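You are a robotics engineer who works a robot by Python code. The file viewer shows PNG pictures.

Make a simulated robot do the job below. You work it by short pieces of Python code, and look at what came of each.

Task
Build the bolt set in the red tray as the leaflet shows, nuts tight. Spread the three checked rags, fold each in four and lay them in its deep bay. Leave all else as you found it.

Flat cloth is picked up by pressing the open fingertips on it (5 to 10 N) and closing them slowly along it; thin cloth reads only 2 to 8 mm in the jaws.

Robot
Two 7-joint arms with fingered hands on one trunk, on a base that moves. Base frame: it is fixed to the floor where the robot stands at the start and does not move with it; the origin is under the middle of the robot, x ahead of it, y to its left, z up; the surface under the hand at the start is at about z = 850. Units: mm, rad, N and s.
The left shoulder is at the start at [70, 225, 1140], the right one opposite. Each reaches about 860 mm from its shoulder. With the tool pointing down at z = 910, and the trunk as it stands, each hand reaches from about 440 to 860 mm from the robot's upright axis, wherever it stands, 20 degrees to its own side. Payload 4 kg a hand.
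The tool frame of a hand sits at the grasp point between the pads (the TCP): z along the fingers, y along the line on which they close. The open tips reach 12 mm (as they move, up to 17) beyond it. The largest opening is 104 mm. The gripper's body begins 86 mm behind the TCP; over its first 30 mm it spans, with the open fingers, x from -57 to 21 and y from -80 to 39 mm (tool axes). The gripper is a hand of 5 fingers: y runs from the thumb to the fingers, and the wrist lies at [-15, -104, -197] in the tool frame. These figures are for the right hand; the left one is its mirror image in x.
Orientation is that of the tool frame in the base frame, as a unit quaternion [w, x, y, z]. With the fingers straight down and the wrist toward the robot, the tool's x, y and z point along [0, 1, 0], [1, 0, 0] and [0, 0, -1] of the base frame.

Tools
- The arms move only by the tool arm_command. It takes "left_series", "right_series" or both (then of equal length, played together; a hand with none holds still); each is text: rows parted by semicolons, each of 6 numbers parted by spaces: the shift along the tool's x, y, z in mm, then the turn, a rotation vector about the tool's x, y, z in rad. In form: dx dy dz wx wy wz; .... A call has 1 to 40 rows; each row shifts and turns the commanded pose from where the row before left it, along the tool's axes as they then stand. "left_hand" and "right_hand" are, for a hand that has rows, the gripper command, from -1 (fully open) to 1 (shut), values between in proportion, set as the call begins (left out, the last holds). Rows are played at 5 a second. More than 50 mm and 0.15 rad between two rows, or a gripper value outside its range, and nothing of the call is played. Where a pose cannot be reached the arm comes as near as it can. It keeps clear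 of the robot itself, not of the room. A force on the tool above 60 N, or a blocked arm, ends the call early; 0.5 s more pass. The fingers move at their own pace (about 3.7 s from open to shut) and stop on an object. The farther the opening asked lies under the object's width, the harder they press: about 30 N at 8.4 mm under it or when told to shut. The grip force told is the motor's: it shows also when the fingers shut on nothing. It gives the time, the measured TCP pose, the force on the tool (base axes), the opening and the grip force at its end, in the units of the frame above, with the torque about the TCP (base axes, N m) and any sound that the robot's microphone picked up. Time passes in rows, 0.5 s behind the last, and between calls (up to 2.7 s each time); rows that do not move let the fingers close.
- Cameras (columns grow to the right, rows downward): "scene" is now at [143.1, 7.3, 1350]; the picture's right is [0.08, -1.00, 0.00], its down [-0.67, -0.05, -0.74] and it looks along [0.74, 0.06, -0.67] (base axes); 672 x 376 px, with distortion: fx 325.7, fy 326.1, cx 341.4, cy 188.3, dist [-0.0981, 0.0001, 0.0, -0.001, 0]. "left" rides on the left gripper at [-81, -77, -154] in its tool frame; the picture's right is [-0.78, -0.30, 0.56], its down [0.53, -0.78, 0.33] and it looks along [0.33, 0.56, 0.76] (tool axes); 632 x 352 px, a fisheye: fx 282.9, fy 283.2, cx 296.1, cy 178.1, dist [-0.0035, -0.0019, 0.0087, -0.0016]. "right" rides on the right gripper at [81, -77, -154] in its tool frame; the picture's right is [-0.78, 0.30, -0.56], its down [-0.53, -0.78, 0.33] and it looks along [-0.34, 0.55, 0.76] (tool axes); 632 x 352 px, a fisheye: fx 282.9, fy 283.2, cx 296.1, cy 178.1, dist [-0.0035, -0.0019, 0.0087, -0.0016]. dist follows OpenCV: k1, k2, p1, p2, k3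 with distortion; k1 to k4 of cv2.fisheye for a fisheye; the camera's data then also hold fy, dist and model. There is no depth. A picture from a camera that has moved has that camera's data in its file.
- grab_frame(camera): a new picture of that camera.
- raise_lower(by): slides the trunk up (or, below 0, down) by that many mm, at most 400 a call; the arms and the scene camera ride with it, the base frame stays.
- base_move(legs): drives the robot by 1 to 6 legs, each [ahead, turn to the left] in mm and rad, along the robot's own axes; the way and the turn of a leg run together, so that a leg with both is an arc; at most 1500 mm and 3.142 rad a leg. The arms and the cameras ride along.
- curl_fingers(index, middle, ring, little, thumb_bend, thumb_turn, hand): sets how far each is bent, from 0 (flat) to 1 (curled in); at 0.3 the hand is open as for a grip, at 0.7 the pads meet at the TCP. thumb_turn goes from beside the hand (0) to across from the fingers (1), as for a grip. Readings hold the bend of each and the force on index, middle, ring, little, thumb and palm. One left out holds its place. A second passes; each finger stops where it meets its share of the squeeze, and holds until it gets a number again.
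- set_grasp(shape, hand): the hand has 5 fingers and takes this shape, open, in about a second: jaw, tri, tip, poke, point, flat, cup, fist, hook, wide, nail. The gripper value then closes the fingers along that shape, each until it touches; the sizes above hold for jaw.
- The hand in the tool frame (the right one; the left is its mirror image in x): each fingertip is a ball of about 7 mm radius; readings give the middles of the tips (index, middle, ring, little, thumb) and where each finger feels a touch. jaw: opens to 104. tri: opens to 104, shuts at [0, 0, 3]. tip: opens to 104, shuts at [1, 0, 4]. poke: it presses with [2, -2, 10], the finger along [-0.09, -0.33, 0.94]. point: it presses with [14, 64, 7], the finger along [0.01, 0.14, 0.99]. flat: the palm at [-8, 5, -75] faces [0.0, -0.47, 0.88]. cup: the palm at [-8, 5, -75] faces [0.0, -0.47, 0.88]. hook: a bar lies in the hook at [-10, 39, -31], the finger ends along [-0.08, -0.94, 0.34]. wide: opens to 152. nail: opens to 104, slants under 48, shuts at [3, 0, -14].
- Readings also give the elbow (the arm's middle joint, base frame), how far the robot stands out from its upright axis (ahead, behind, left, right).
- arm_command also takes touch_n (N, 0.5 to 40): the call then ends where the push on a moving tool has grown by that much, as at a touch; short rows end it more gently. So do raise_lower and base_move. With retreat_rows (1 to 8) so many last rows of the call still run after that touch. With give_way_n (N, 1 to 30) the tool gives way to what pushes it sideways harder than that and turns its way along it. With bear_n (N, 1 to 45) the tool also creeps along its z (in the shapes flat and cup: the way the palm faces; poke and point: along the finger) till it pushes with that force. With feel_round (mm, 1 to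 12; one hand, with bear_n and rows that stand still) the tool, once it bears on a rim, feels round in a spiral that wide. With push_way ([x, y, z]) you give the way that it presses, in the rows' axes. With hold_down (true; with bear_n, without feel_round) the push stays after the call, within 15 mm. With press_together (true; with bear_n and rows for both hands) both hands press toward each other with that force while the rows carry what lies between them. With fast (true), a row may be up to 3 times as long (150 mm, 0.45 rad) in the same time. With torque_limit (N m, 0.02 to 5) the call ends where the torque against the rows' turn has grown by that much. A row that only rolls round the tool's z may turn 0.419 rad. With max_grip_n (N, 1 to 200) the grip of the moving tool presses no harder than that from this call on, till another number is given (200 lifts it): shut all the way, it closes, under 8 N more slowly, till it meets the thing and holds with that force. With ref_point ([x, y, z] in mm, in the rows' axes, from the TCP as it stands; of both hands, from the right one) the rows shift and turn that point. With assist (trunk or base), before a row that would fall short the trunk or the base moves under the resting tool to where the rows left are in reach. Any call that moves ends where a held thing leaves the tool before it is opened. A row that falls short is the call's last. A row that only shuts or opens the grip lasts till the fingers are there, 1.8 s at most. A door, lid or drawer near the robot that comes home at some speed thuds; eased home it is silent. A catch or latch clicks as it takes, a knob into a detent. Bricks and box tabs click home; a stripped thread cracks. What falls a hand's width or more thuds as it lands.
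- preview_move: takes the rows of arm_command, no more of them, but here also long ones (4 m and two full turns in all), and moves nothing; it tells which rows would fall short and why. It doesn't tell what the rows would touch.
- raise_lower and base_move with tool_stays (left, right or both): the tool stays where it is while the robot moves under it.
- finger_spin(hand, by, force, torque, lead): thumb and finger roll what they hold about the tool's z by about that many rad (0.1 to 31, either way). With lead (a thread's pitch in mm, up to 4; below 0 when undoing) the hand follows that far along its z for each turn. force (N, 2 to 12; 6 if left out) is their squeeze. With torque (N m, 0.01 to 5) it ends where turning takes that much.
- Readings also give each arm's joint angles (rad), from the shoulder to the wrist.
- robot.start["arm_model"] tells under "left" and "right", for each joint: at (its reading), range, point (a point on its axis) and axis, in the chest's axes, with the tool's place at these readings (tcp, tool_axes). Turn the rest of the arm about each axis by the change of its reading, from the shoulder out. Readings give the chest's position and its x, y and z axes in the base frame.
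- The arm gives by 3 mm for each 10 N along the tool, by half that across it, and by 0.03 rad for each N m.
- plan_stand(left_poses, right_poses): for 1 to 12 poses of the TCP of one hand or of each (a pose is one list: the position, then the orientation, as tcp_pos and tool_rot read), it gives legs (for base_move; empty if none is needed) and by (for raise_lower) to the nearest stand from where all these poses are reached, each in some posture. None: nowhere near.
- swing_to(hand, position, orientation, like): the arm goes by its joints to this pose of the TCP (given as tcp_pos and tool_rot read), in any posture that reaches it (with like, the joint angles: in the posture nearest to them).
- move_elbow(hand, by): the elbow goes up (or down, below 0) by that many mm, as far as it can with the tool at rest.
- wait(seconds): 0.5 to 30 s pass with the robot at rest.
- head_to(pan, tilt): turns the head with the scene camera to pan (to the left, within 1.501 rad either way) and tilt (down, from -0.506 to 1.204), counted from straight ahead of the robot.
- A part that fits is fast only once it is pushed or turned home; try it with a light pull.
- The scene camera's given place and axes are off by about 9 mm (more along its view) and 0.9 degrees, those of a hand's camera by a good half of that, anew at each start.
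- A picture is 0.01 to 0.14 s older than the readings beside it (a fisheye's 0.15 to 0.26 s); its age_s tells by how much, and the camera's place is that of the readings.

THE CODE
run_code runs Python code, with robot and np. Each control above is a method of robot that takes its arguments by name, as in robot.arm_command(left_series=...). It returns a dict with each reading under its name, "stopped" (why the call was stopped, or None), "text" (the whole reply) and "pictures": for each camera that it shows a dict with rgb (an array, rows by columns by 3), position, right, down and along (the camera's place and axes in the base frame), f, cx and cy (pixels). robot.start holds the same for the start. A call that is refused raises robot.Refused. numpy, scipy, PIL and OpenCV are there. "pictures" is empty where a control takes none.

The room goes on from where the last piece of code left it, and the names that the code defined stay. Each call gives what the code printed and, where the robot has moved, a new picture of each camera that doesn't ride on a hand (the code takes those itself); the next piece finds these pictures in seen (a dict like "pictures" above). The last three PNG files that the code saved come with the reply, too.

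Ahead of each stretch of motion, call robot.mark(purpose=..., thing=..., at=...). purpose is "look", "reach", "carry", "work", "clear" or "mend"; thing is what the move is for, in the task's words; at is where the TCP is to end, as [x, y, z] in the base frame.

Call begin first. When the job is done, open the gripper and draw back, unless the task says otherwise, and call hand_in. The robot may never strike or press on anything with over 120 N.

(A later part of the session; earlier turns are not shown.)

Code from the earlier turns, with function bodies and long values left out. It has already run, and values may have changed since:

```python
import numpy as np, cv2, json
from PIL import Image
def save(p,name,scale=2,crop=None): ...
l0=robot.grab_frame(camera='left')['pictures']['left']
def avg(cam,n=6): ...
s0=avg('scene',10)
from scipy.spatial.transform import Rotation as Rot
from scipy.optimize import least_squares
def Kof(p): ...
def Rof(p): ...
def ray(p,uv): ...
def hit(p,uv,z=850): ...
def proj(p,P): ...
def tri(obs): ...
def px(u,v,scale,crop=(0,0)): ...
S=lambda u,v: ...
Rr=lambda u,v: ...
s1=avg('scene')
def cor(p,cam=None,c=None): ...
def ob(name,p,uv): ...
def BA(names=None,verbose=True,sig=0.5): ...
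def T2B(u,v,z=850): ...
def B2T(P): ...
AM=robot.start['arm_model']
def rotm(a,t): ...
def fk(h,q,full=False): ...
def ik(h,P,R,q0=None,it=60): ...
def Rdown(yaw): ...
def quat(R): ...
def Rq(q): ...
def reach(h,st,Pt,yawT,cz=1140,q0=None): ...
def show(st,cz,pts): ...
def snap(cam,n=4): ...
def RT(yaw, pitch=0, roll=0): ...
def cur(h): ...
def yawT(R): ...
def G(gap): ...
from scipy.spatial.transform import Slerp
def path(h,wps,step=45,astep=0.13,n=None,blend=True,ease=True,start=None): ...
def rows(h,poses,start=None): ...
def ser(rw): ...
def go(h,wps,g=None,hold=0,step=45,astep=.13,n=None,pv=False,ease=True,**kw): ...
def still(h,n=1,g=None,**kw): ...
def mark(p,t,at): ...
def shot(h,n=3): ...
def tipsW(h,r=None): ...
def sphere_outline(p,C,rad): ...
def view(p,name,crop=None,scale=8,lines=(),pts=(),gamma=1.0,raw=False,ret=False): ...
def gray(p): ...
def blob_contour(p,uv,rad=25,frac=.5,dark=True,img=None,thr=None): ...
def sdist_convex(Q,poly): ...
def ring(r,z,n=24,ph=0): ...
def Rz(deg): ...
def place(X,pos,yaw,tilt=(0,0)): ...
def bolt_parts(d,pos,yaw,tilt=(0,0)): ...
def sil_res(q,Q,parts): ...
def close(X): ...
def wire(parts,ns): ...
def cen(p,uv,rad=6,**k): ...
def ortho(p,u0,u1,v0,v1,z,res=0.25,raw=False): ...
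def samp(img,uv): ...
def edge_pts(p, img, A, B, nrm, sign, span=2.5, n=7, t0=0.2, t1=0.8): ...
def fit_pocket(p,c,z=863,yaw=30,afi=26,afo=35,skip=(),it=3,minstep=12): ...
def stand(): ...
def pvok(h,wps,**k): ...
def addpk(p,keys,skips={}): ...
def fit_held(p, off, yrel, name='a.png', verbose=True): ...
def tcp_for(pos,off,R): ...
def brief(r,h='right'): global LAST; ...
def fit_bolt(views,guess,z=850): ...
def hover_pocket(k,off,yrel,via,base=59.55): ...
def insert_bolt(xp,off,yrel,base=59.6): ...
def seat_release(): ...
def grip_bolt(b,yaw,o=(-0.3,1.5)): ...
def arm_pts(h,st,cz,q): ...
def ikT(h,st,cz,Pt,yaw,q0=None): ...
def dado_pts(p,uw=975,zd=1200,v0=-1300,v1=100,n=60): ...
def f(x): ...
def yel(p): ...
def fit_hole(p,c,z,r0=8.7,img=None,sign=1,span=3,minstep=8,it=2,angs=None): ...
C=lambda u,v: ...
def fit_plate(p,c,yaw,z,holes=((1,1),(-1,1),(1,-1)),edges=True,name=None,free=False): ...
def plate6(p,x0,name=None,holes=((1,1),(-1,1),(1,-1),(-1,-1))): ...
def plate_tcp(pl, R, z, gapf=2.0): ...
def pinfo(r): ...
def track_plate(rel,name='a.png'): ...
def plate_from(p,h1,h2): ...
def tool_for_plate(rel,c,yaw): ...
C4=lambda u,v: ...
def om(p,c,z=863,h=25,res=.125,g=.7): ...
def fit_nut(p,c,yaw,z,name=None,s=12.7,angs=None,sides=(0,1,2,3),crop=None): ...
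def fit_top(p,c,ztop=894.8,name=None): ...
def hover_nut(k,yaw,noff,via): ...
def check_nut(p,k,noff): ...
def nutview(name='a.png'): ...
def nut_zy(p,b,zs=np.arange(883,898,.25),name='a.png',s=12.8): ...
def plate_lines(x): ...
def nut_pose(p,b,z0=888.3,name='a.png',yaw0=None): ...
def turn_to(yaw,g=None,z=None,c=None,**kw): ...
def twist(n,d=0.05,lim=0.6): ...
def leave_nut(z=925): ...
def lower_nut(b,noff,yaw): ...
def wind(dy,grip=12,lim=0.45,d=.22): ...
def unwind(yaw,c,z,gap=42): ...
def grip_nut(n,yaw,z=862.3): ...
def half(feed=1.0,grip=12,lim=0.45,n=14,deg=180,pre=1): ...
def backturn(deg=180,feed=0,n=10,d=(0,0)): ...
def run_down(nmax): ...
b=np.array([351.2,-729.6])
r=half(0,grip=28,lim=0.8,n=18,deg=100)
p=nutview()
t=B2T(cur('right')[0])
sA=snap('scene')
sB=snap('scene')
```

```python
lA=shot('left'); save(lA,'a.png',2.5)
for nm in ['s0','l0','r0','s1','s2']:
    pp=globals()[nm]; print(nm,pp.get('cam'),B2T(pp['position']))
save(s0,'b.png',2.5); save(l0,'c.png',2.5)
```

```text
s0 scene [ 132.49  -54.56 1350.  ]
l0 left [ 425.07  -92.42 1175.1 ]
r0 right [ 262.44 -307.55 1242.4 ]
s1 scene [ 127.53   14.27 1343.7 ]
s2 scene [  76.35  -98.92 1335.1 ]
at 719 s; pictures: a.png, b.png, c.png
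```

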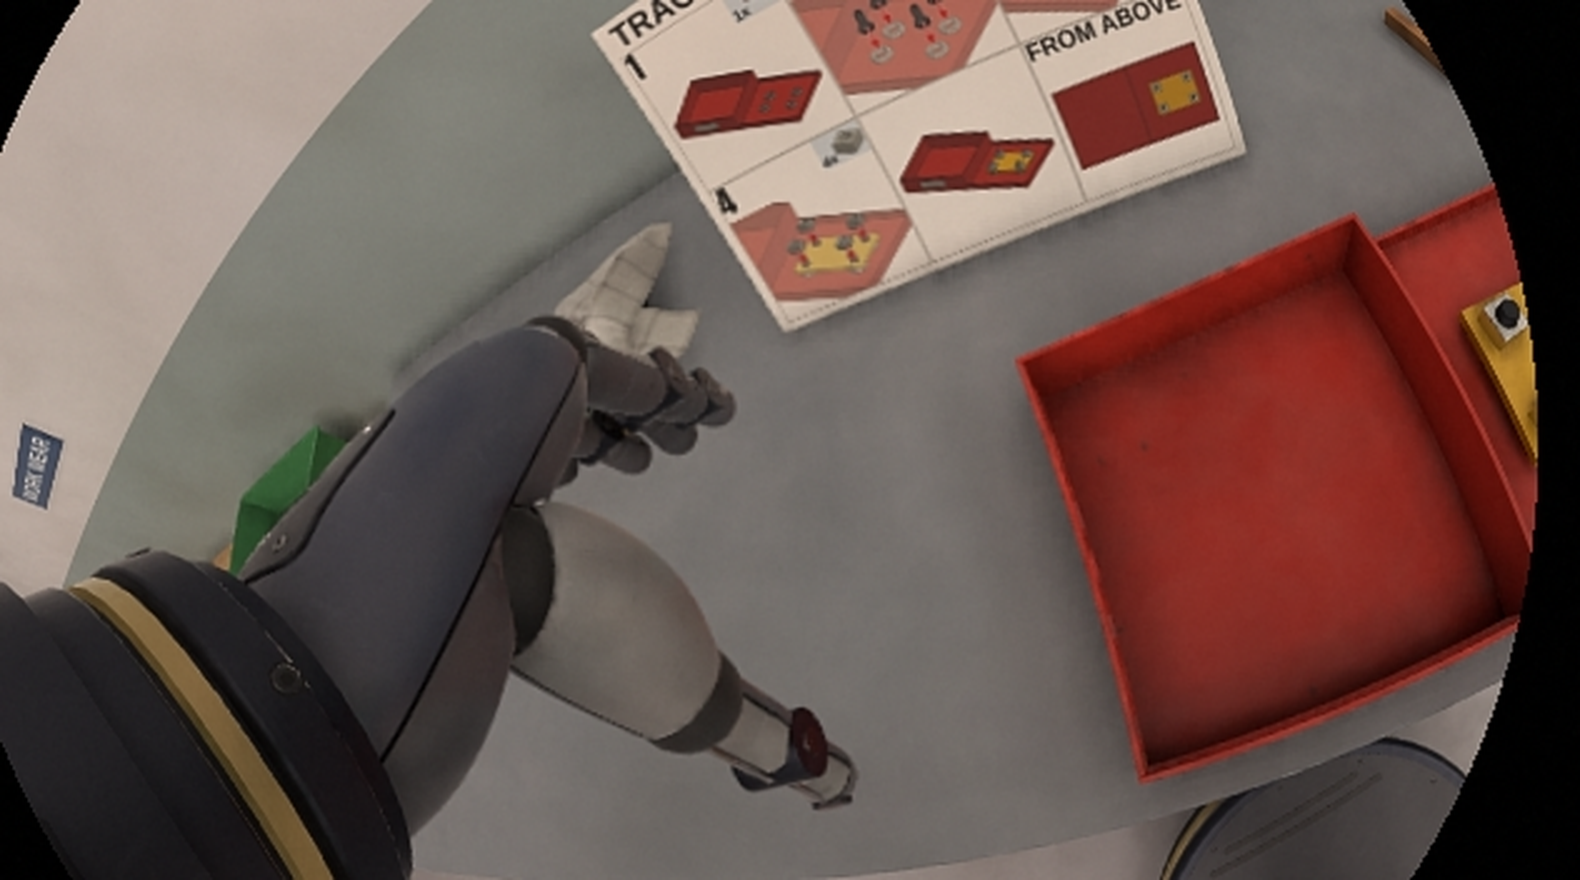

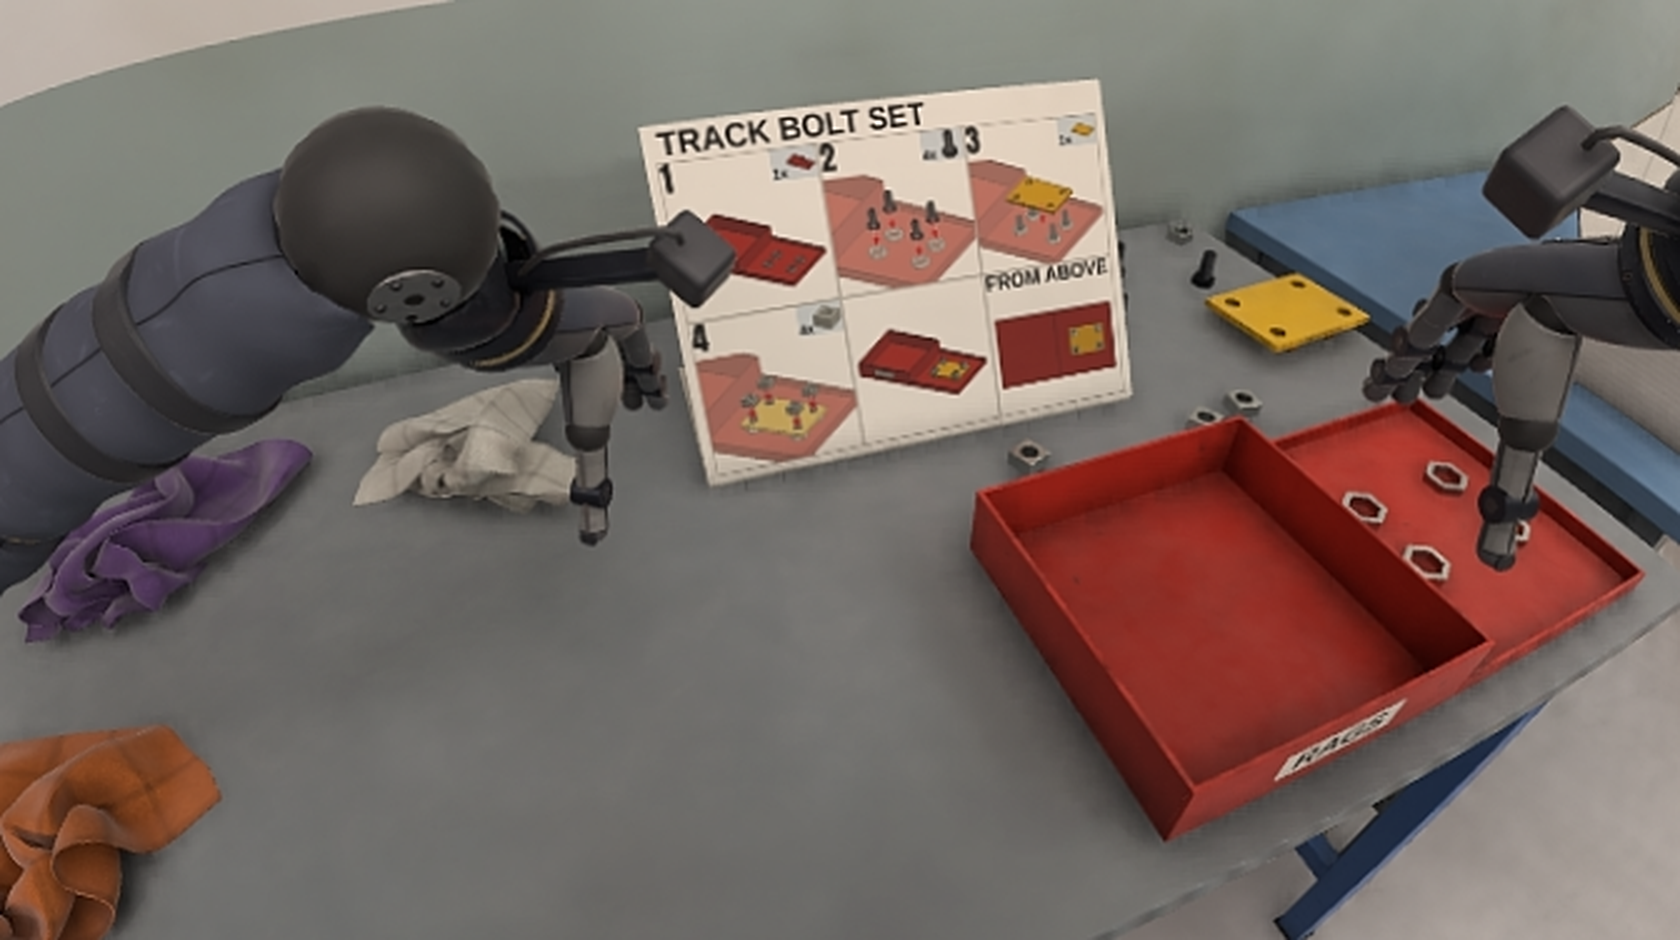

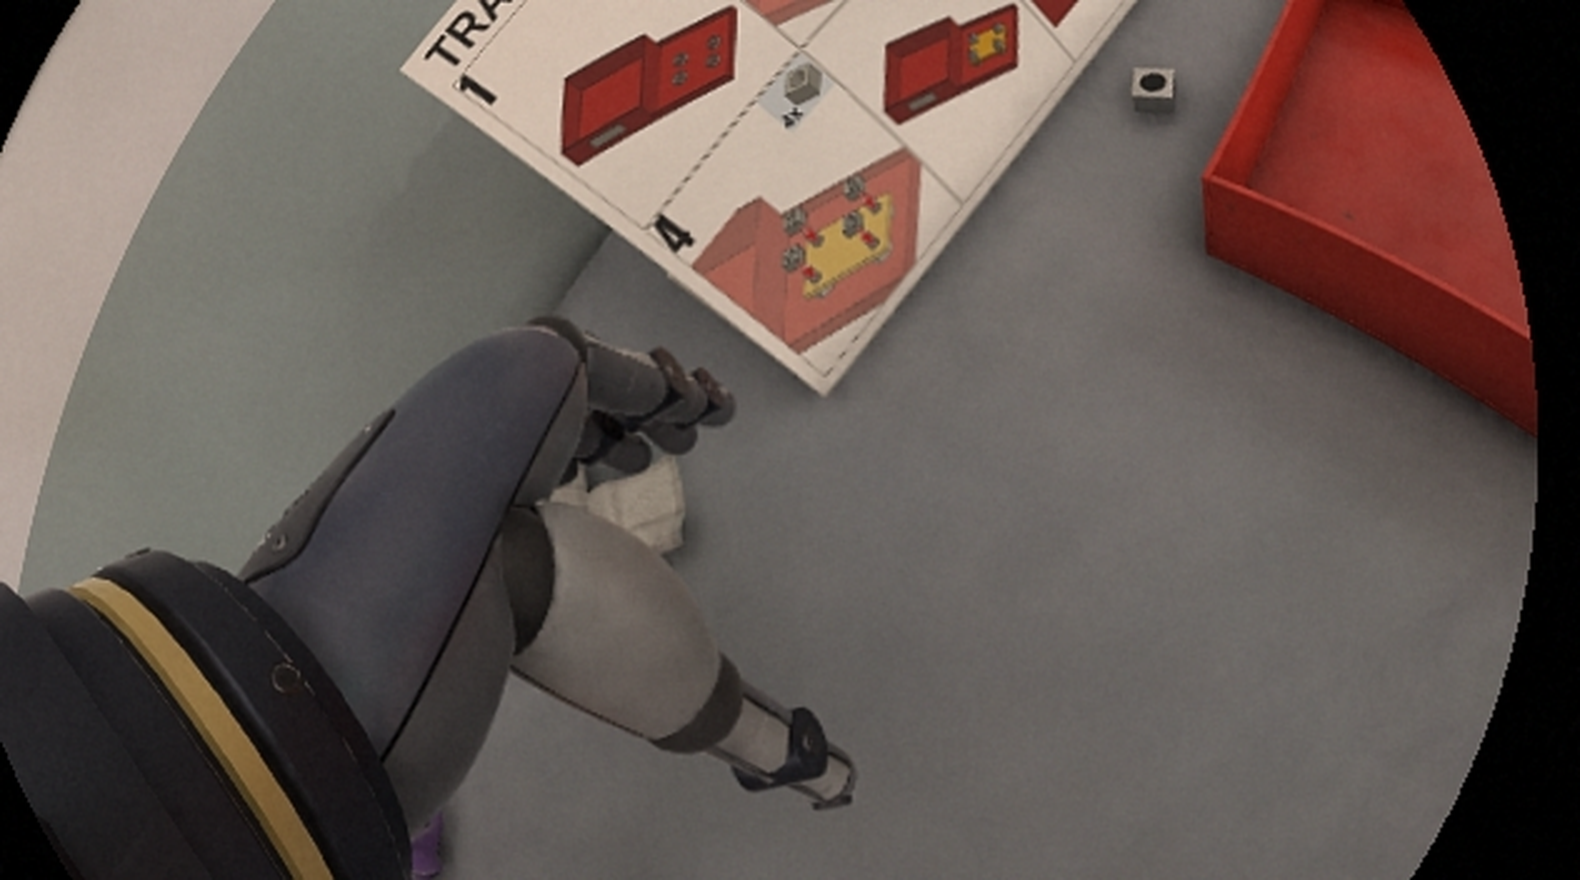

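```python
def top(p,name,u0,u1,v0,v1,z=852,res=1.0,grid=50,gamma=.8,pts=(),lines=(),ret=False):
    a=ortho(p,u0,u1,v0,v1,z,res); a=(255*(np.clip(a,0,255)/255.)**gamma).astype(np.uint8).copy()
    f=lambda u,v:(int(round((v1-v)/res)),int(round((u1-u)/res)))
    if grid:
        for u in np.arange(np.ceil(u0/grid)*grid,u1,grid):
            for v in np.arange(np.ceil(v0/grid)*grid,v1,grid): cv2.drawMarker(a,f(u,v),(0,255,255),cv2.MARKER_CROSS,5,1)
            cv2.putText(a,'%d'%u,(2,f(u,0)[1]+4),0,.42,(255,255,0),1)
        for v in np.arange(np.ceil(v0/grid)*grid,v1,grid): cv2.putText(a,'%d'%v,(f(0,v)[0]-14,12),0,.42,(255,255,0),1)
    for q in pts: cv2.circle(a,f(q[0],q[1]),4,(0,255,0),1)
    for L in lines: cv2.polylines(a,[np.array([f(q[0],q[1]) for q in L],np.int32)],False,(0,255,0),1,cv2.LINE_AA)
    if ret: return a
    Image.fromarray(a).save(name)
top(s1,'a.png',200,1000,-330,700,z=858,res=.8)
top(s0,'b.png',200,1000,-330,700,z=858,res=.8)
save(s1,'c.png',2.5)
```

```text
at 719 s; pictures: a.png, b.png, c.png
```

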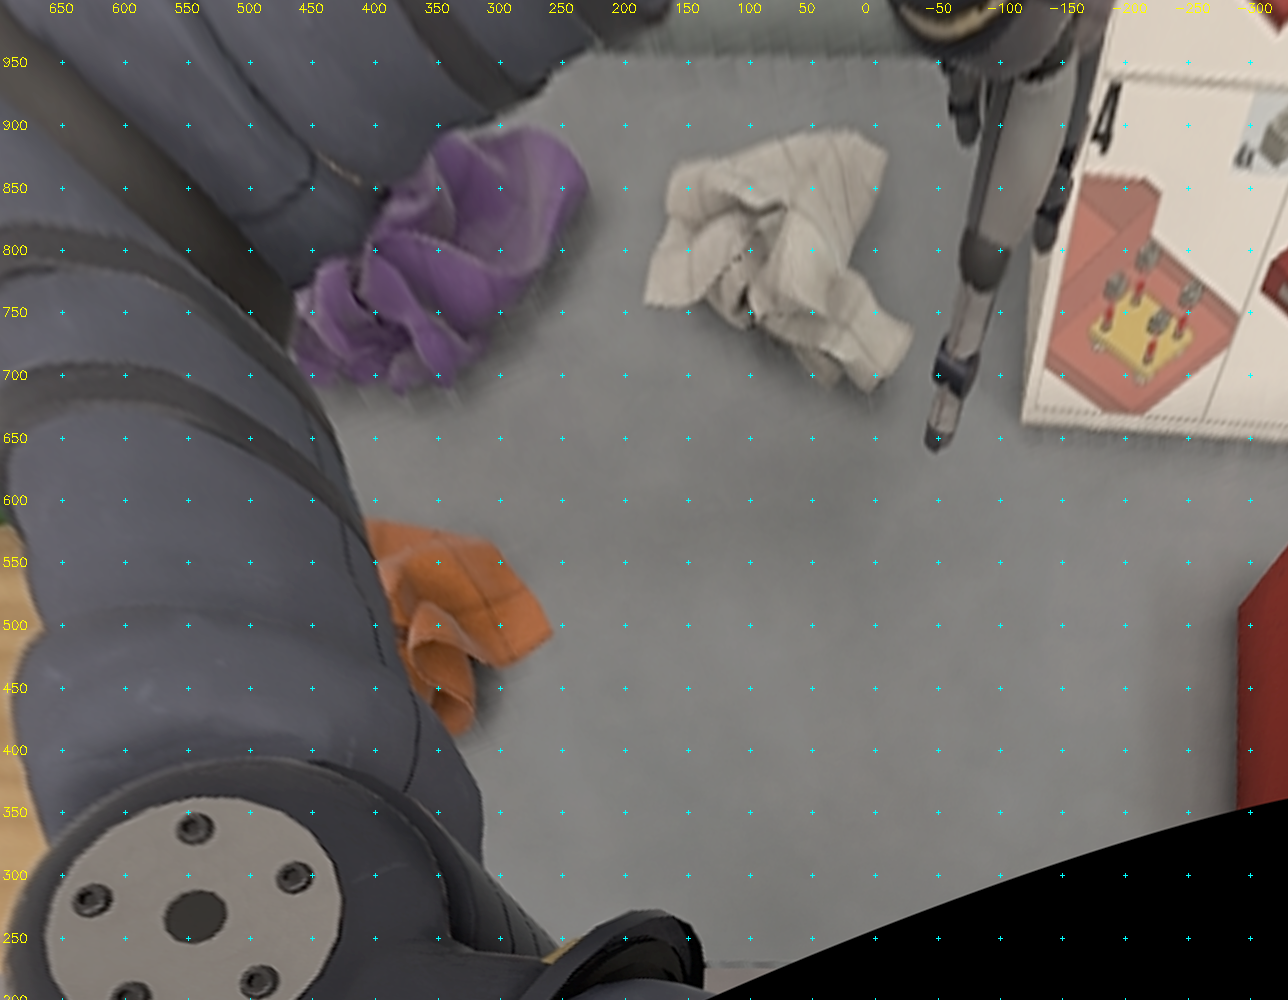

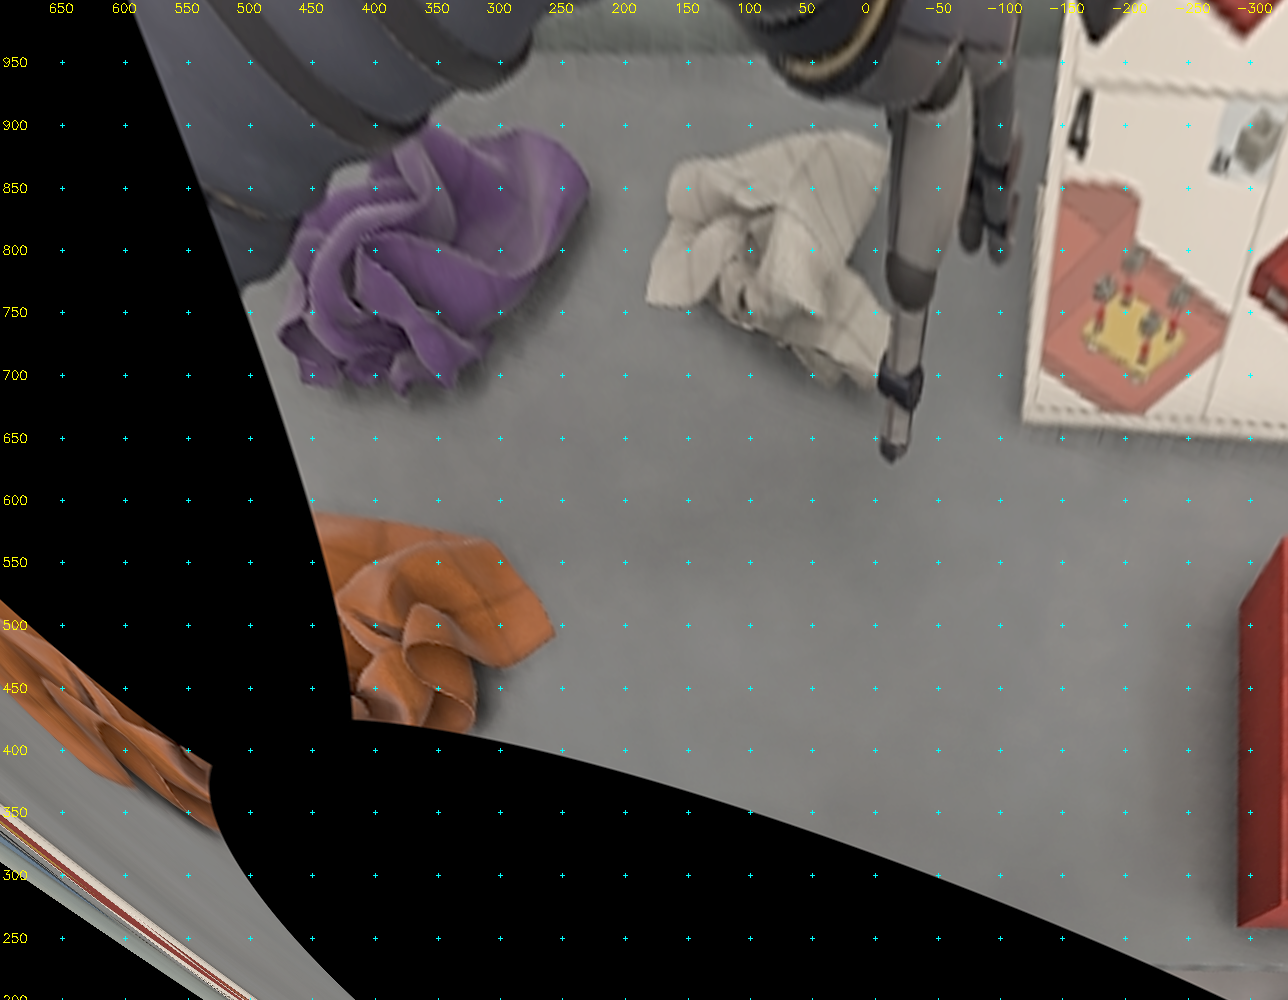

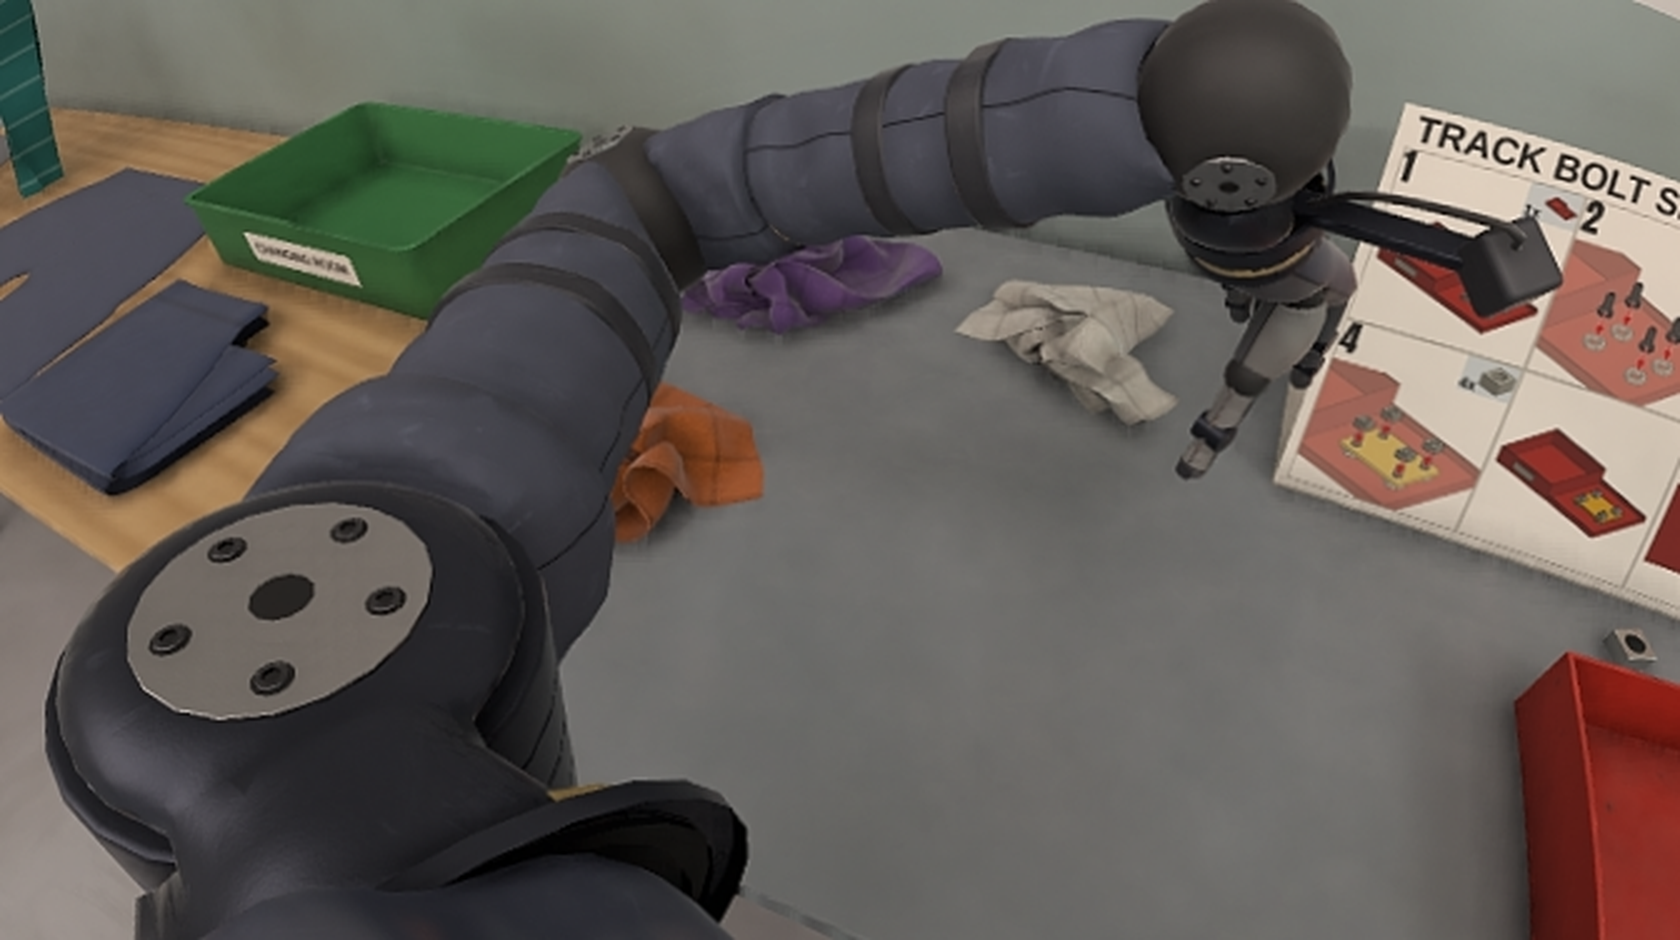

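```python
print(np.round(AM['right']['range'],2).tolist()); print(np.round(AM['left']['range'],2).tolist())
def ikC(h,pc,yaw,pitch=0,roll=0,q0=None,it=60):
    R=Rdown(np.radians(yaw))@Rot.from_euler('xy',[-np.radians(pitch),np.radians(roll)]).as_matrix()
    return ik(h,np.array(pc,float),R,q0,it)
xs=np.arange(250,950,50)
print('x   ',' '.join('%3d'%x for x in xs))
for cz in (1263,1380):
  for yaw,pitch in ((0,0),(30,0),(60,0),(90,0),(20,25)):
    print('cz',cz,'yaw',yaw,'pitch',pitch)
    for y in (150,0,-175,-400):
        print('%4d'%y,' '.join('  #' if ikC('right',[x,y,862-cz],yaw,pitch,it=40)[1]<5e-3 else '  .' for x in xs))
```

```text
[[-1.15, 2.97], [-0.4, 2.57], [-2.57, 2.57], [0.03, 2.51], [-2.86, 2.86], [-2.01, 2.01], [-3.0, 3.0]]
[[-1.15, 2.97], [-0.4, 2.57], [-2.57, 2.57], [0.03, 2.51], [-2.86, 2.86], [-2.01, 2.01], [-3.0, 3.0]]
x    250 300 350 400 450 500 550 600 650 700 750 800 850 900
cz 1263 yaw 0 pitch 0
 150   #   #   #   #   #   #   #   #   #   .   .   .   .   .
   0   #   #   #   #   #   #   #   #   #   #   .   .   .   .
-175   .   .   #   #   #   #   #   #   #   #   #   .   .   .
-400   #   #   #   #   #   #   #   #   #   #   #   .   .   .
cz 1263 yaw 30 pitch 0
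 150   #   #   #   #   #   #   #   #   #   .   .   .   .   .
   0   #   #   #   #   #   #   #   #   #   #   .   .   .   .
-175   .   #   #   #   #   #   #   #   #   #   #   .   .   .
-400   #   #   #   #   #   #   #   #   #   #   .   .   .   .
cz 1263 yaw 60 pitch 0
 150   #   #   #   #   #   #   #   #   #   .   .   .   .   .
   0   #   #   #   #   #   #   #   #   #   #   .   .   .   .
-175   #   #   #   #   #   #   #   #   #   #   .   .   .   .
-400   #   #   #   #   #   #   #   #   #   .   .   .   .   .
cz 1263 yaw 90 pitch 0
 150   #   #   #   #   #   #   #   #   .   .   .   .   .   .
   0   #   #   #   #   #   #   #   #   #   .   .   .   .   .
-175   #   #   #   #   #   #   #   #   #   .   .   .   .   .
-400   #   #   #   #   #   #   #   .   .   .   .   .   .   .
cz 1263 yaw 20 pitch 25
 150   #   #   #   #   #   #   #   #   #   #   .   .   .   .
   0   #   #   #   #   #   #   #   #   #   #   #   .   .   .
-175   #   #   #   #   #   #   #   #   #   #   #   #   .   .
-400   #   #   #   #   #   #   #   #   #   #   #   .   .   .
cz 1380 yaw 0 pitch 0
 150   #   #   #   #   #   #   #   .   .   .   .   .   .   .
   0   #   #   #   #   #   #   #   #   #   .   .   .   .   .
-175   #   #   #   #   #   #   #   #   #   #   .   .   .   .
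-400   #   #   #   #   #   #   #   #   #   .   .   .   .   .
cz 1380 yaw 30 pitch 0
 150   #   #   #   #   #   #   #   #   .   .   .   .   .   .
   0   #   #   #   #   #   #   #   #   #   .   .   .   .   .
-175   #   #   #   #   #   #   #   #   #   #   .   .   .   .
-400   #   #   #   #   #   #   #   #   #   .   .   .   .   .
cz 1380 yaw 60 pitch 0
 150   #   #   #   #   #   #   #   .   .   .   .   .   .   .
   0   #   #   #   #   #   #   #   #   #   .   .   .   .   .
-175   #   #   #   #   #   #   #   #   #   .   .   .   .   .
-400   #   #   #   #   #   #   #   .   .   .   .   .   .   .
cz 1380 yaw 90 pitch 0
 150   #   #   #   #   #   #   .   .   .   .   .   .   .   .
   0   #   #   #   #   #   #   #   .   .   .   .   .   .   .
-175   #   #   #   #   #   #   #   #   .   .   .   .   .   .
-400   #   #   #   #   #   #   .   .   .   .   .   .   .   .
cz 1380 yaw 20 pitch 25
 150   #   #   #   #   #   #   #   #   .   .   .   .   .   .
   0   #   #   #   #   #   #   #   #   #   #   .   .   .   .
-175   #   #   #   #   #   #   #   #   #   #   .   .   .   .
-400   #   #   #   #   .   .   #   #   #   .   .   .   .   .
at 719 s; pictures: none, as the robot has not moved
```

```python
def plen(h,wps,step,astep,start=None):
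    P0,R0=start or cur(h); L=[]
    for w in wps:
        P1=T2B(*w[0]); R1=R0 if w[1] is None else w[1]
        L.append(max(np.linalg.norm(P1-P0)/step,np.linalg.norm(Rot.from_matrix(R0.T@R1).as_rotvec())/astep,1e-4)); P0,R0=P1,R1
    return np.array(L)
def path2(wl,wr,step=45,astep=.13,n=None,ease=True):
    # waypoints of both hands are reached at the same instants
    assert len(wl)==len(wr)
    L=np.maximum(plen('left',wl,step,astep),plen('right',wr,step,astep)); S_=np.r_[0,np.cumsum(L)]; tot=S_[-1]
    if n is None: n=int(np.ceil(tot+(1.0 if ease and tot>1.5 else 0)-1e-6))
    n=max(n,1); w=np.ones(n)
    if ease and n>2 and tot<=n-1+1e-6: w[0]=w[-1]=.5
    s=np.cumsum(w)/w.sum()*tot; s[-1]=tot; out=[]
    for h,wps in (('left',wl),('right',wr)):
        P0,R0=cur(h); Ps=[P0]+[T2B(*x[0]) for x in wps]; Rs=[R0]
        for x in wps: Rs.append(Rs[-1] if x[1] is None else x[1])
        PP=np.stack([np.interp(s,S_,np.array(Ps)[:,k]) for k in range(3)],1); RR=Slerp(S_,Rot.from_matrix(np.array(Rs)))(np.clip(s,0,tot)).as_matrix()
        out.append(list(zip(PP,RR)))
    return out
def go2(wl,wr,gl=None,gr=None,hold=0,pre=0,step=45,astep=.13,n=None,ease=True,pv=False,force=False,**kw):
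    pl_,pr_=path2(wl,wr,step,astep,n,ease); Z=[np.zeros(6)]
    a={'left_series':ser(Z*pre+rows('left',pl_)+Z*hold),'right_series':ser(Z*pre+rows('right',pr_)+Z*hold)}
    tx=robot.preview_move(**a)['text']; ok='every row is in reach' in tx
    if not ok: print('PV:',' / '.join(l for l in tx.split('\n') if 'fingertips' not in l))
    if pv: return ok
    if not ok and not force: raise RuntimeError('not in reach')
    if gl is not None: a['left_hand']=gl
    if gr is not None: a['right_hand']=gr
    return brief(robot.arm_command(**a,**kw),'both')
def still2(n=1,gl=None,gr=None,**kw):
    a={'left_series':ser([np.zeros(6)]*n),'right_series':ser([np.zeros(6)]*n)}
    if gl is not None: a['left_hand']=gl
    if gr is not None: a['right_hand']=gr
    return brief(robot.arm_command(**a,**kw),'both')
def C2T(x,y,z,st=None):
    u,v,hd=st or stand(); c,s=np.cos(hd),np.sin(hd); return np.array([u+c*x-s*y,v+s*x+c*y,z])
def legs_end(st,legs):
    u,v,h=st
    for d,a in legs:
        if abs(a)<1e-9: u+=d*np.cos(h); v+=d*np.sin(h)
        else: R_=d/a; u+=R_*(np.sin(h+a)-np.sin(h)); v+=-R_*(np.cos(h+a)-np.cos(h))
        h+=a
    return np.array([u,v,h])
st=stand(); goal=np.array([10,20,0.])
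o=least_squares(lambda x:(legs_end(st,[[0,x[0]],[x[1],0],[0,x[2]]])-goal)*[1,1,300],[1.2,500,-1.4]); legs=[[0,o.x[0]],[o.x[1],0],[0,o.x[2]]]; print(legs)
hd=np.degrees(st[2])
mark('reach','checked rags',(450,-290,1070))
brief(robot.set_grasp(shape='jaw',hand='right'),'both')
go2([(C2T(450,310,1070),RT(hd-15))],[(C2T(450,-310,1070),RT(hd+15))],gl=G(50),gr=G(50),step=40)
brief(robot.base_move(legs=[[float(a),float(b_)] for a,b_ in legs]),'both'); print(stand())
brief(robot.head_to(pan=0.1,tilt=0.9),'both')
sC=snap('scene'); save(sC,'a.png',2.5); top(sC,'b.png',200,1000,-330,700,z=858,res=.8)
```

```text
[[0, np.float64(1.167937255329008)], [np.float64(523.9002257666324), 0], [0, np.float64(-1.36623015224136)]]
t 719.9 | l T[ 359.7 -219.9 1146.5] y11.5 F[-0.2 -0.9  1.2] gap 103.7 gf 0.1 | r T[ 383.3 -698.7 1000. ] y35.2 F[-0.5  1.3 -0.2] gap 100.8 gf 0.0
t 721.6 | l T[ 283.4 -100.  1069.9] y-4.0 F[ 0.  -1.3  0.8] gap 49.5 gf 0.2 | r T[ 405.7 -709.5 1070.3] y26.2 F[-2.   1.3  0.3] gap 49.5 gf 0.0 left joints allow a turn about the tool's z of: [3.491, -2.269] right joints allow a turn about the tool's z of: [2.269, -3.491]
t 731.1 | l T[ 462.9  326.6 1069.9] y-15.6 F[-0.2  0.6  1.1] gap 49.5 gf 0.0 | r T[ 458.  -294.2 1070.4] y14.5 F[0.1 1.6 0.8] gap 49.5 gf 0.1
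(np.float64(10.444036267772447), np.float64(19.286578401506414), np.float64(-0.006457527031430932))
t 732.5 | l T[ 462.8  326.3 1070. ] y-15.6 F[-0.1  0.6  1.3] gap 49.5 gf 0.0 | r T[ 458.  -294.4 1070.3] y14.5 F[0.1 1.5 0.9] gap 49.5 gf 0.0
at 733 s; pictures: scene, a.png, b.png
```

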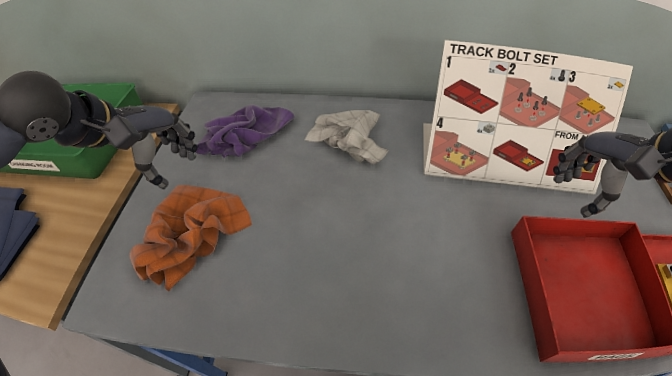

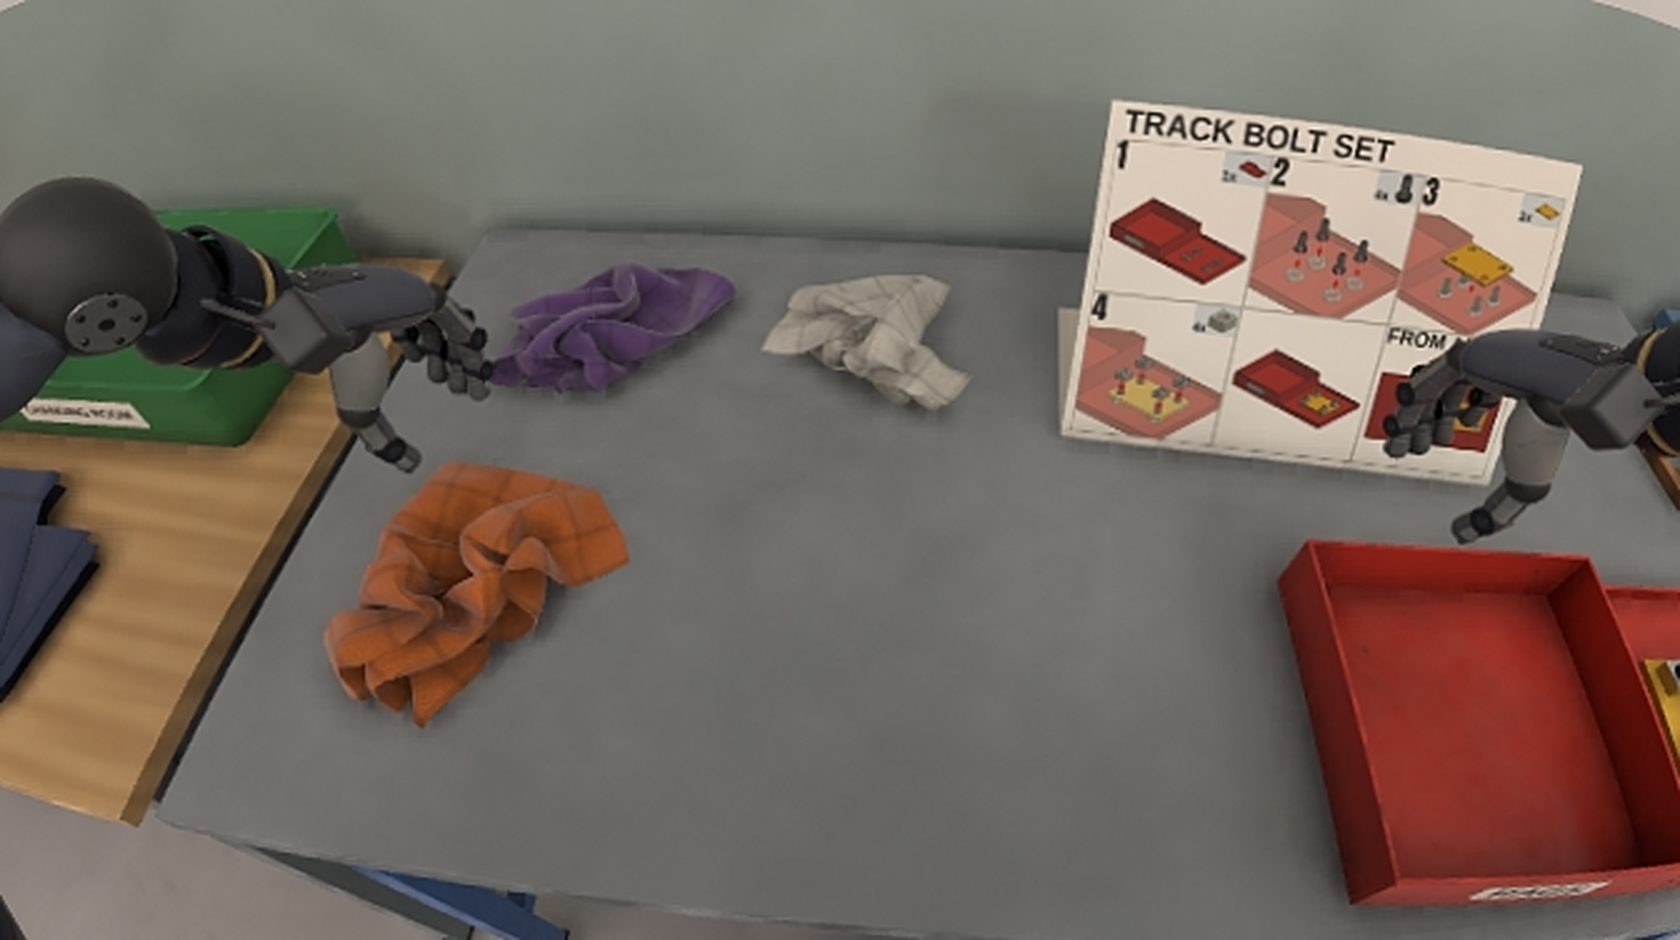

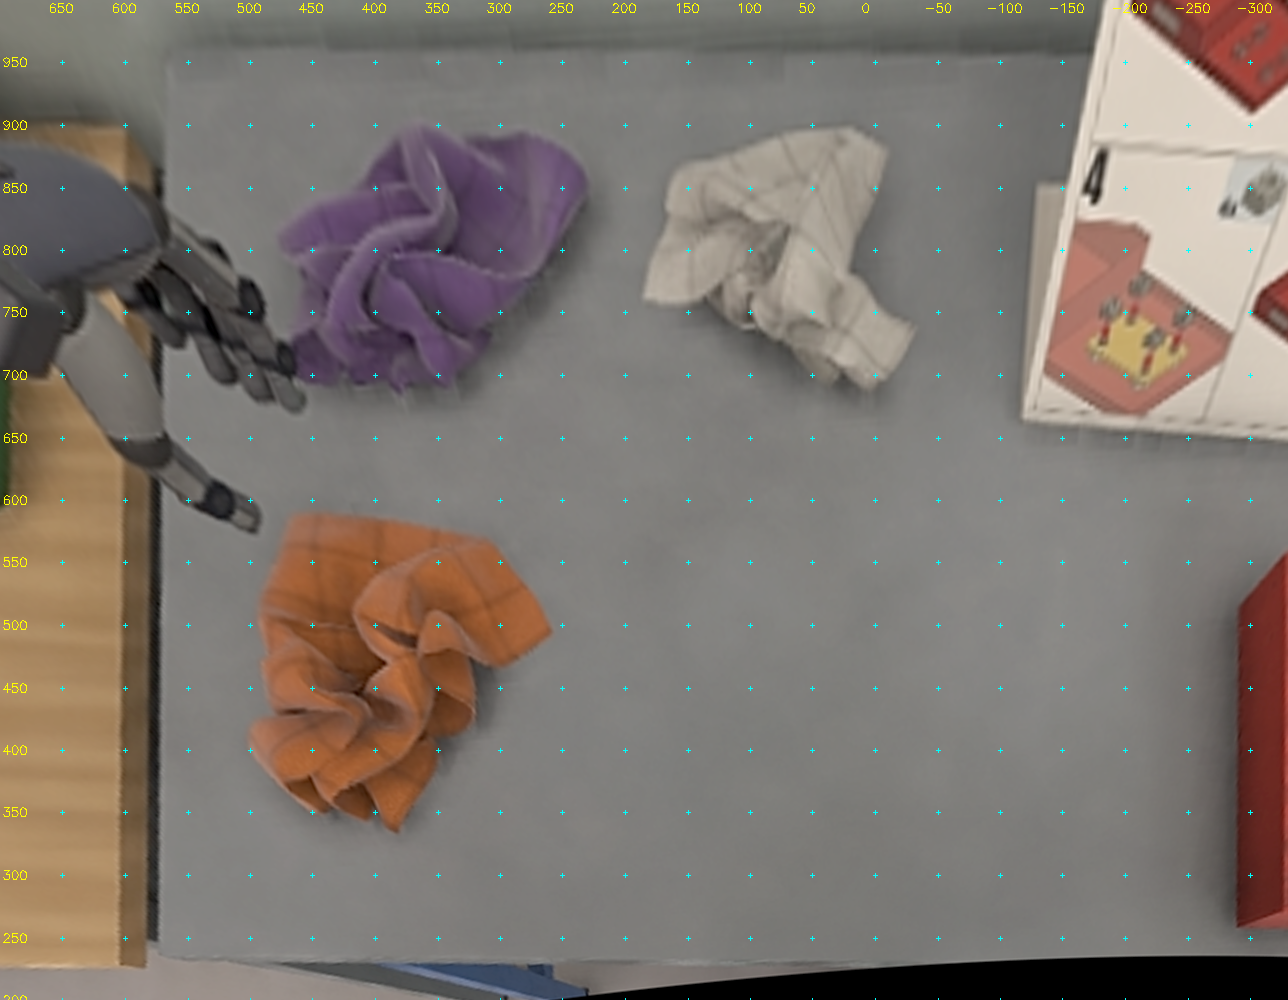

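```python
sC=snap('scene',10); lC=shot('left',6); rC=shot('right',6)
view(sC,'a.png',(120,175,262,300),8,gamma=.7)
view(sC,'b.png',(190,95,400,172),7,gamma=.75)
save(lC,'c.png',2.5)
```

```text
at 733 s; pictures: a.png, b.png, c.png
```

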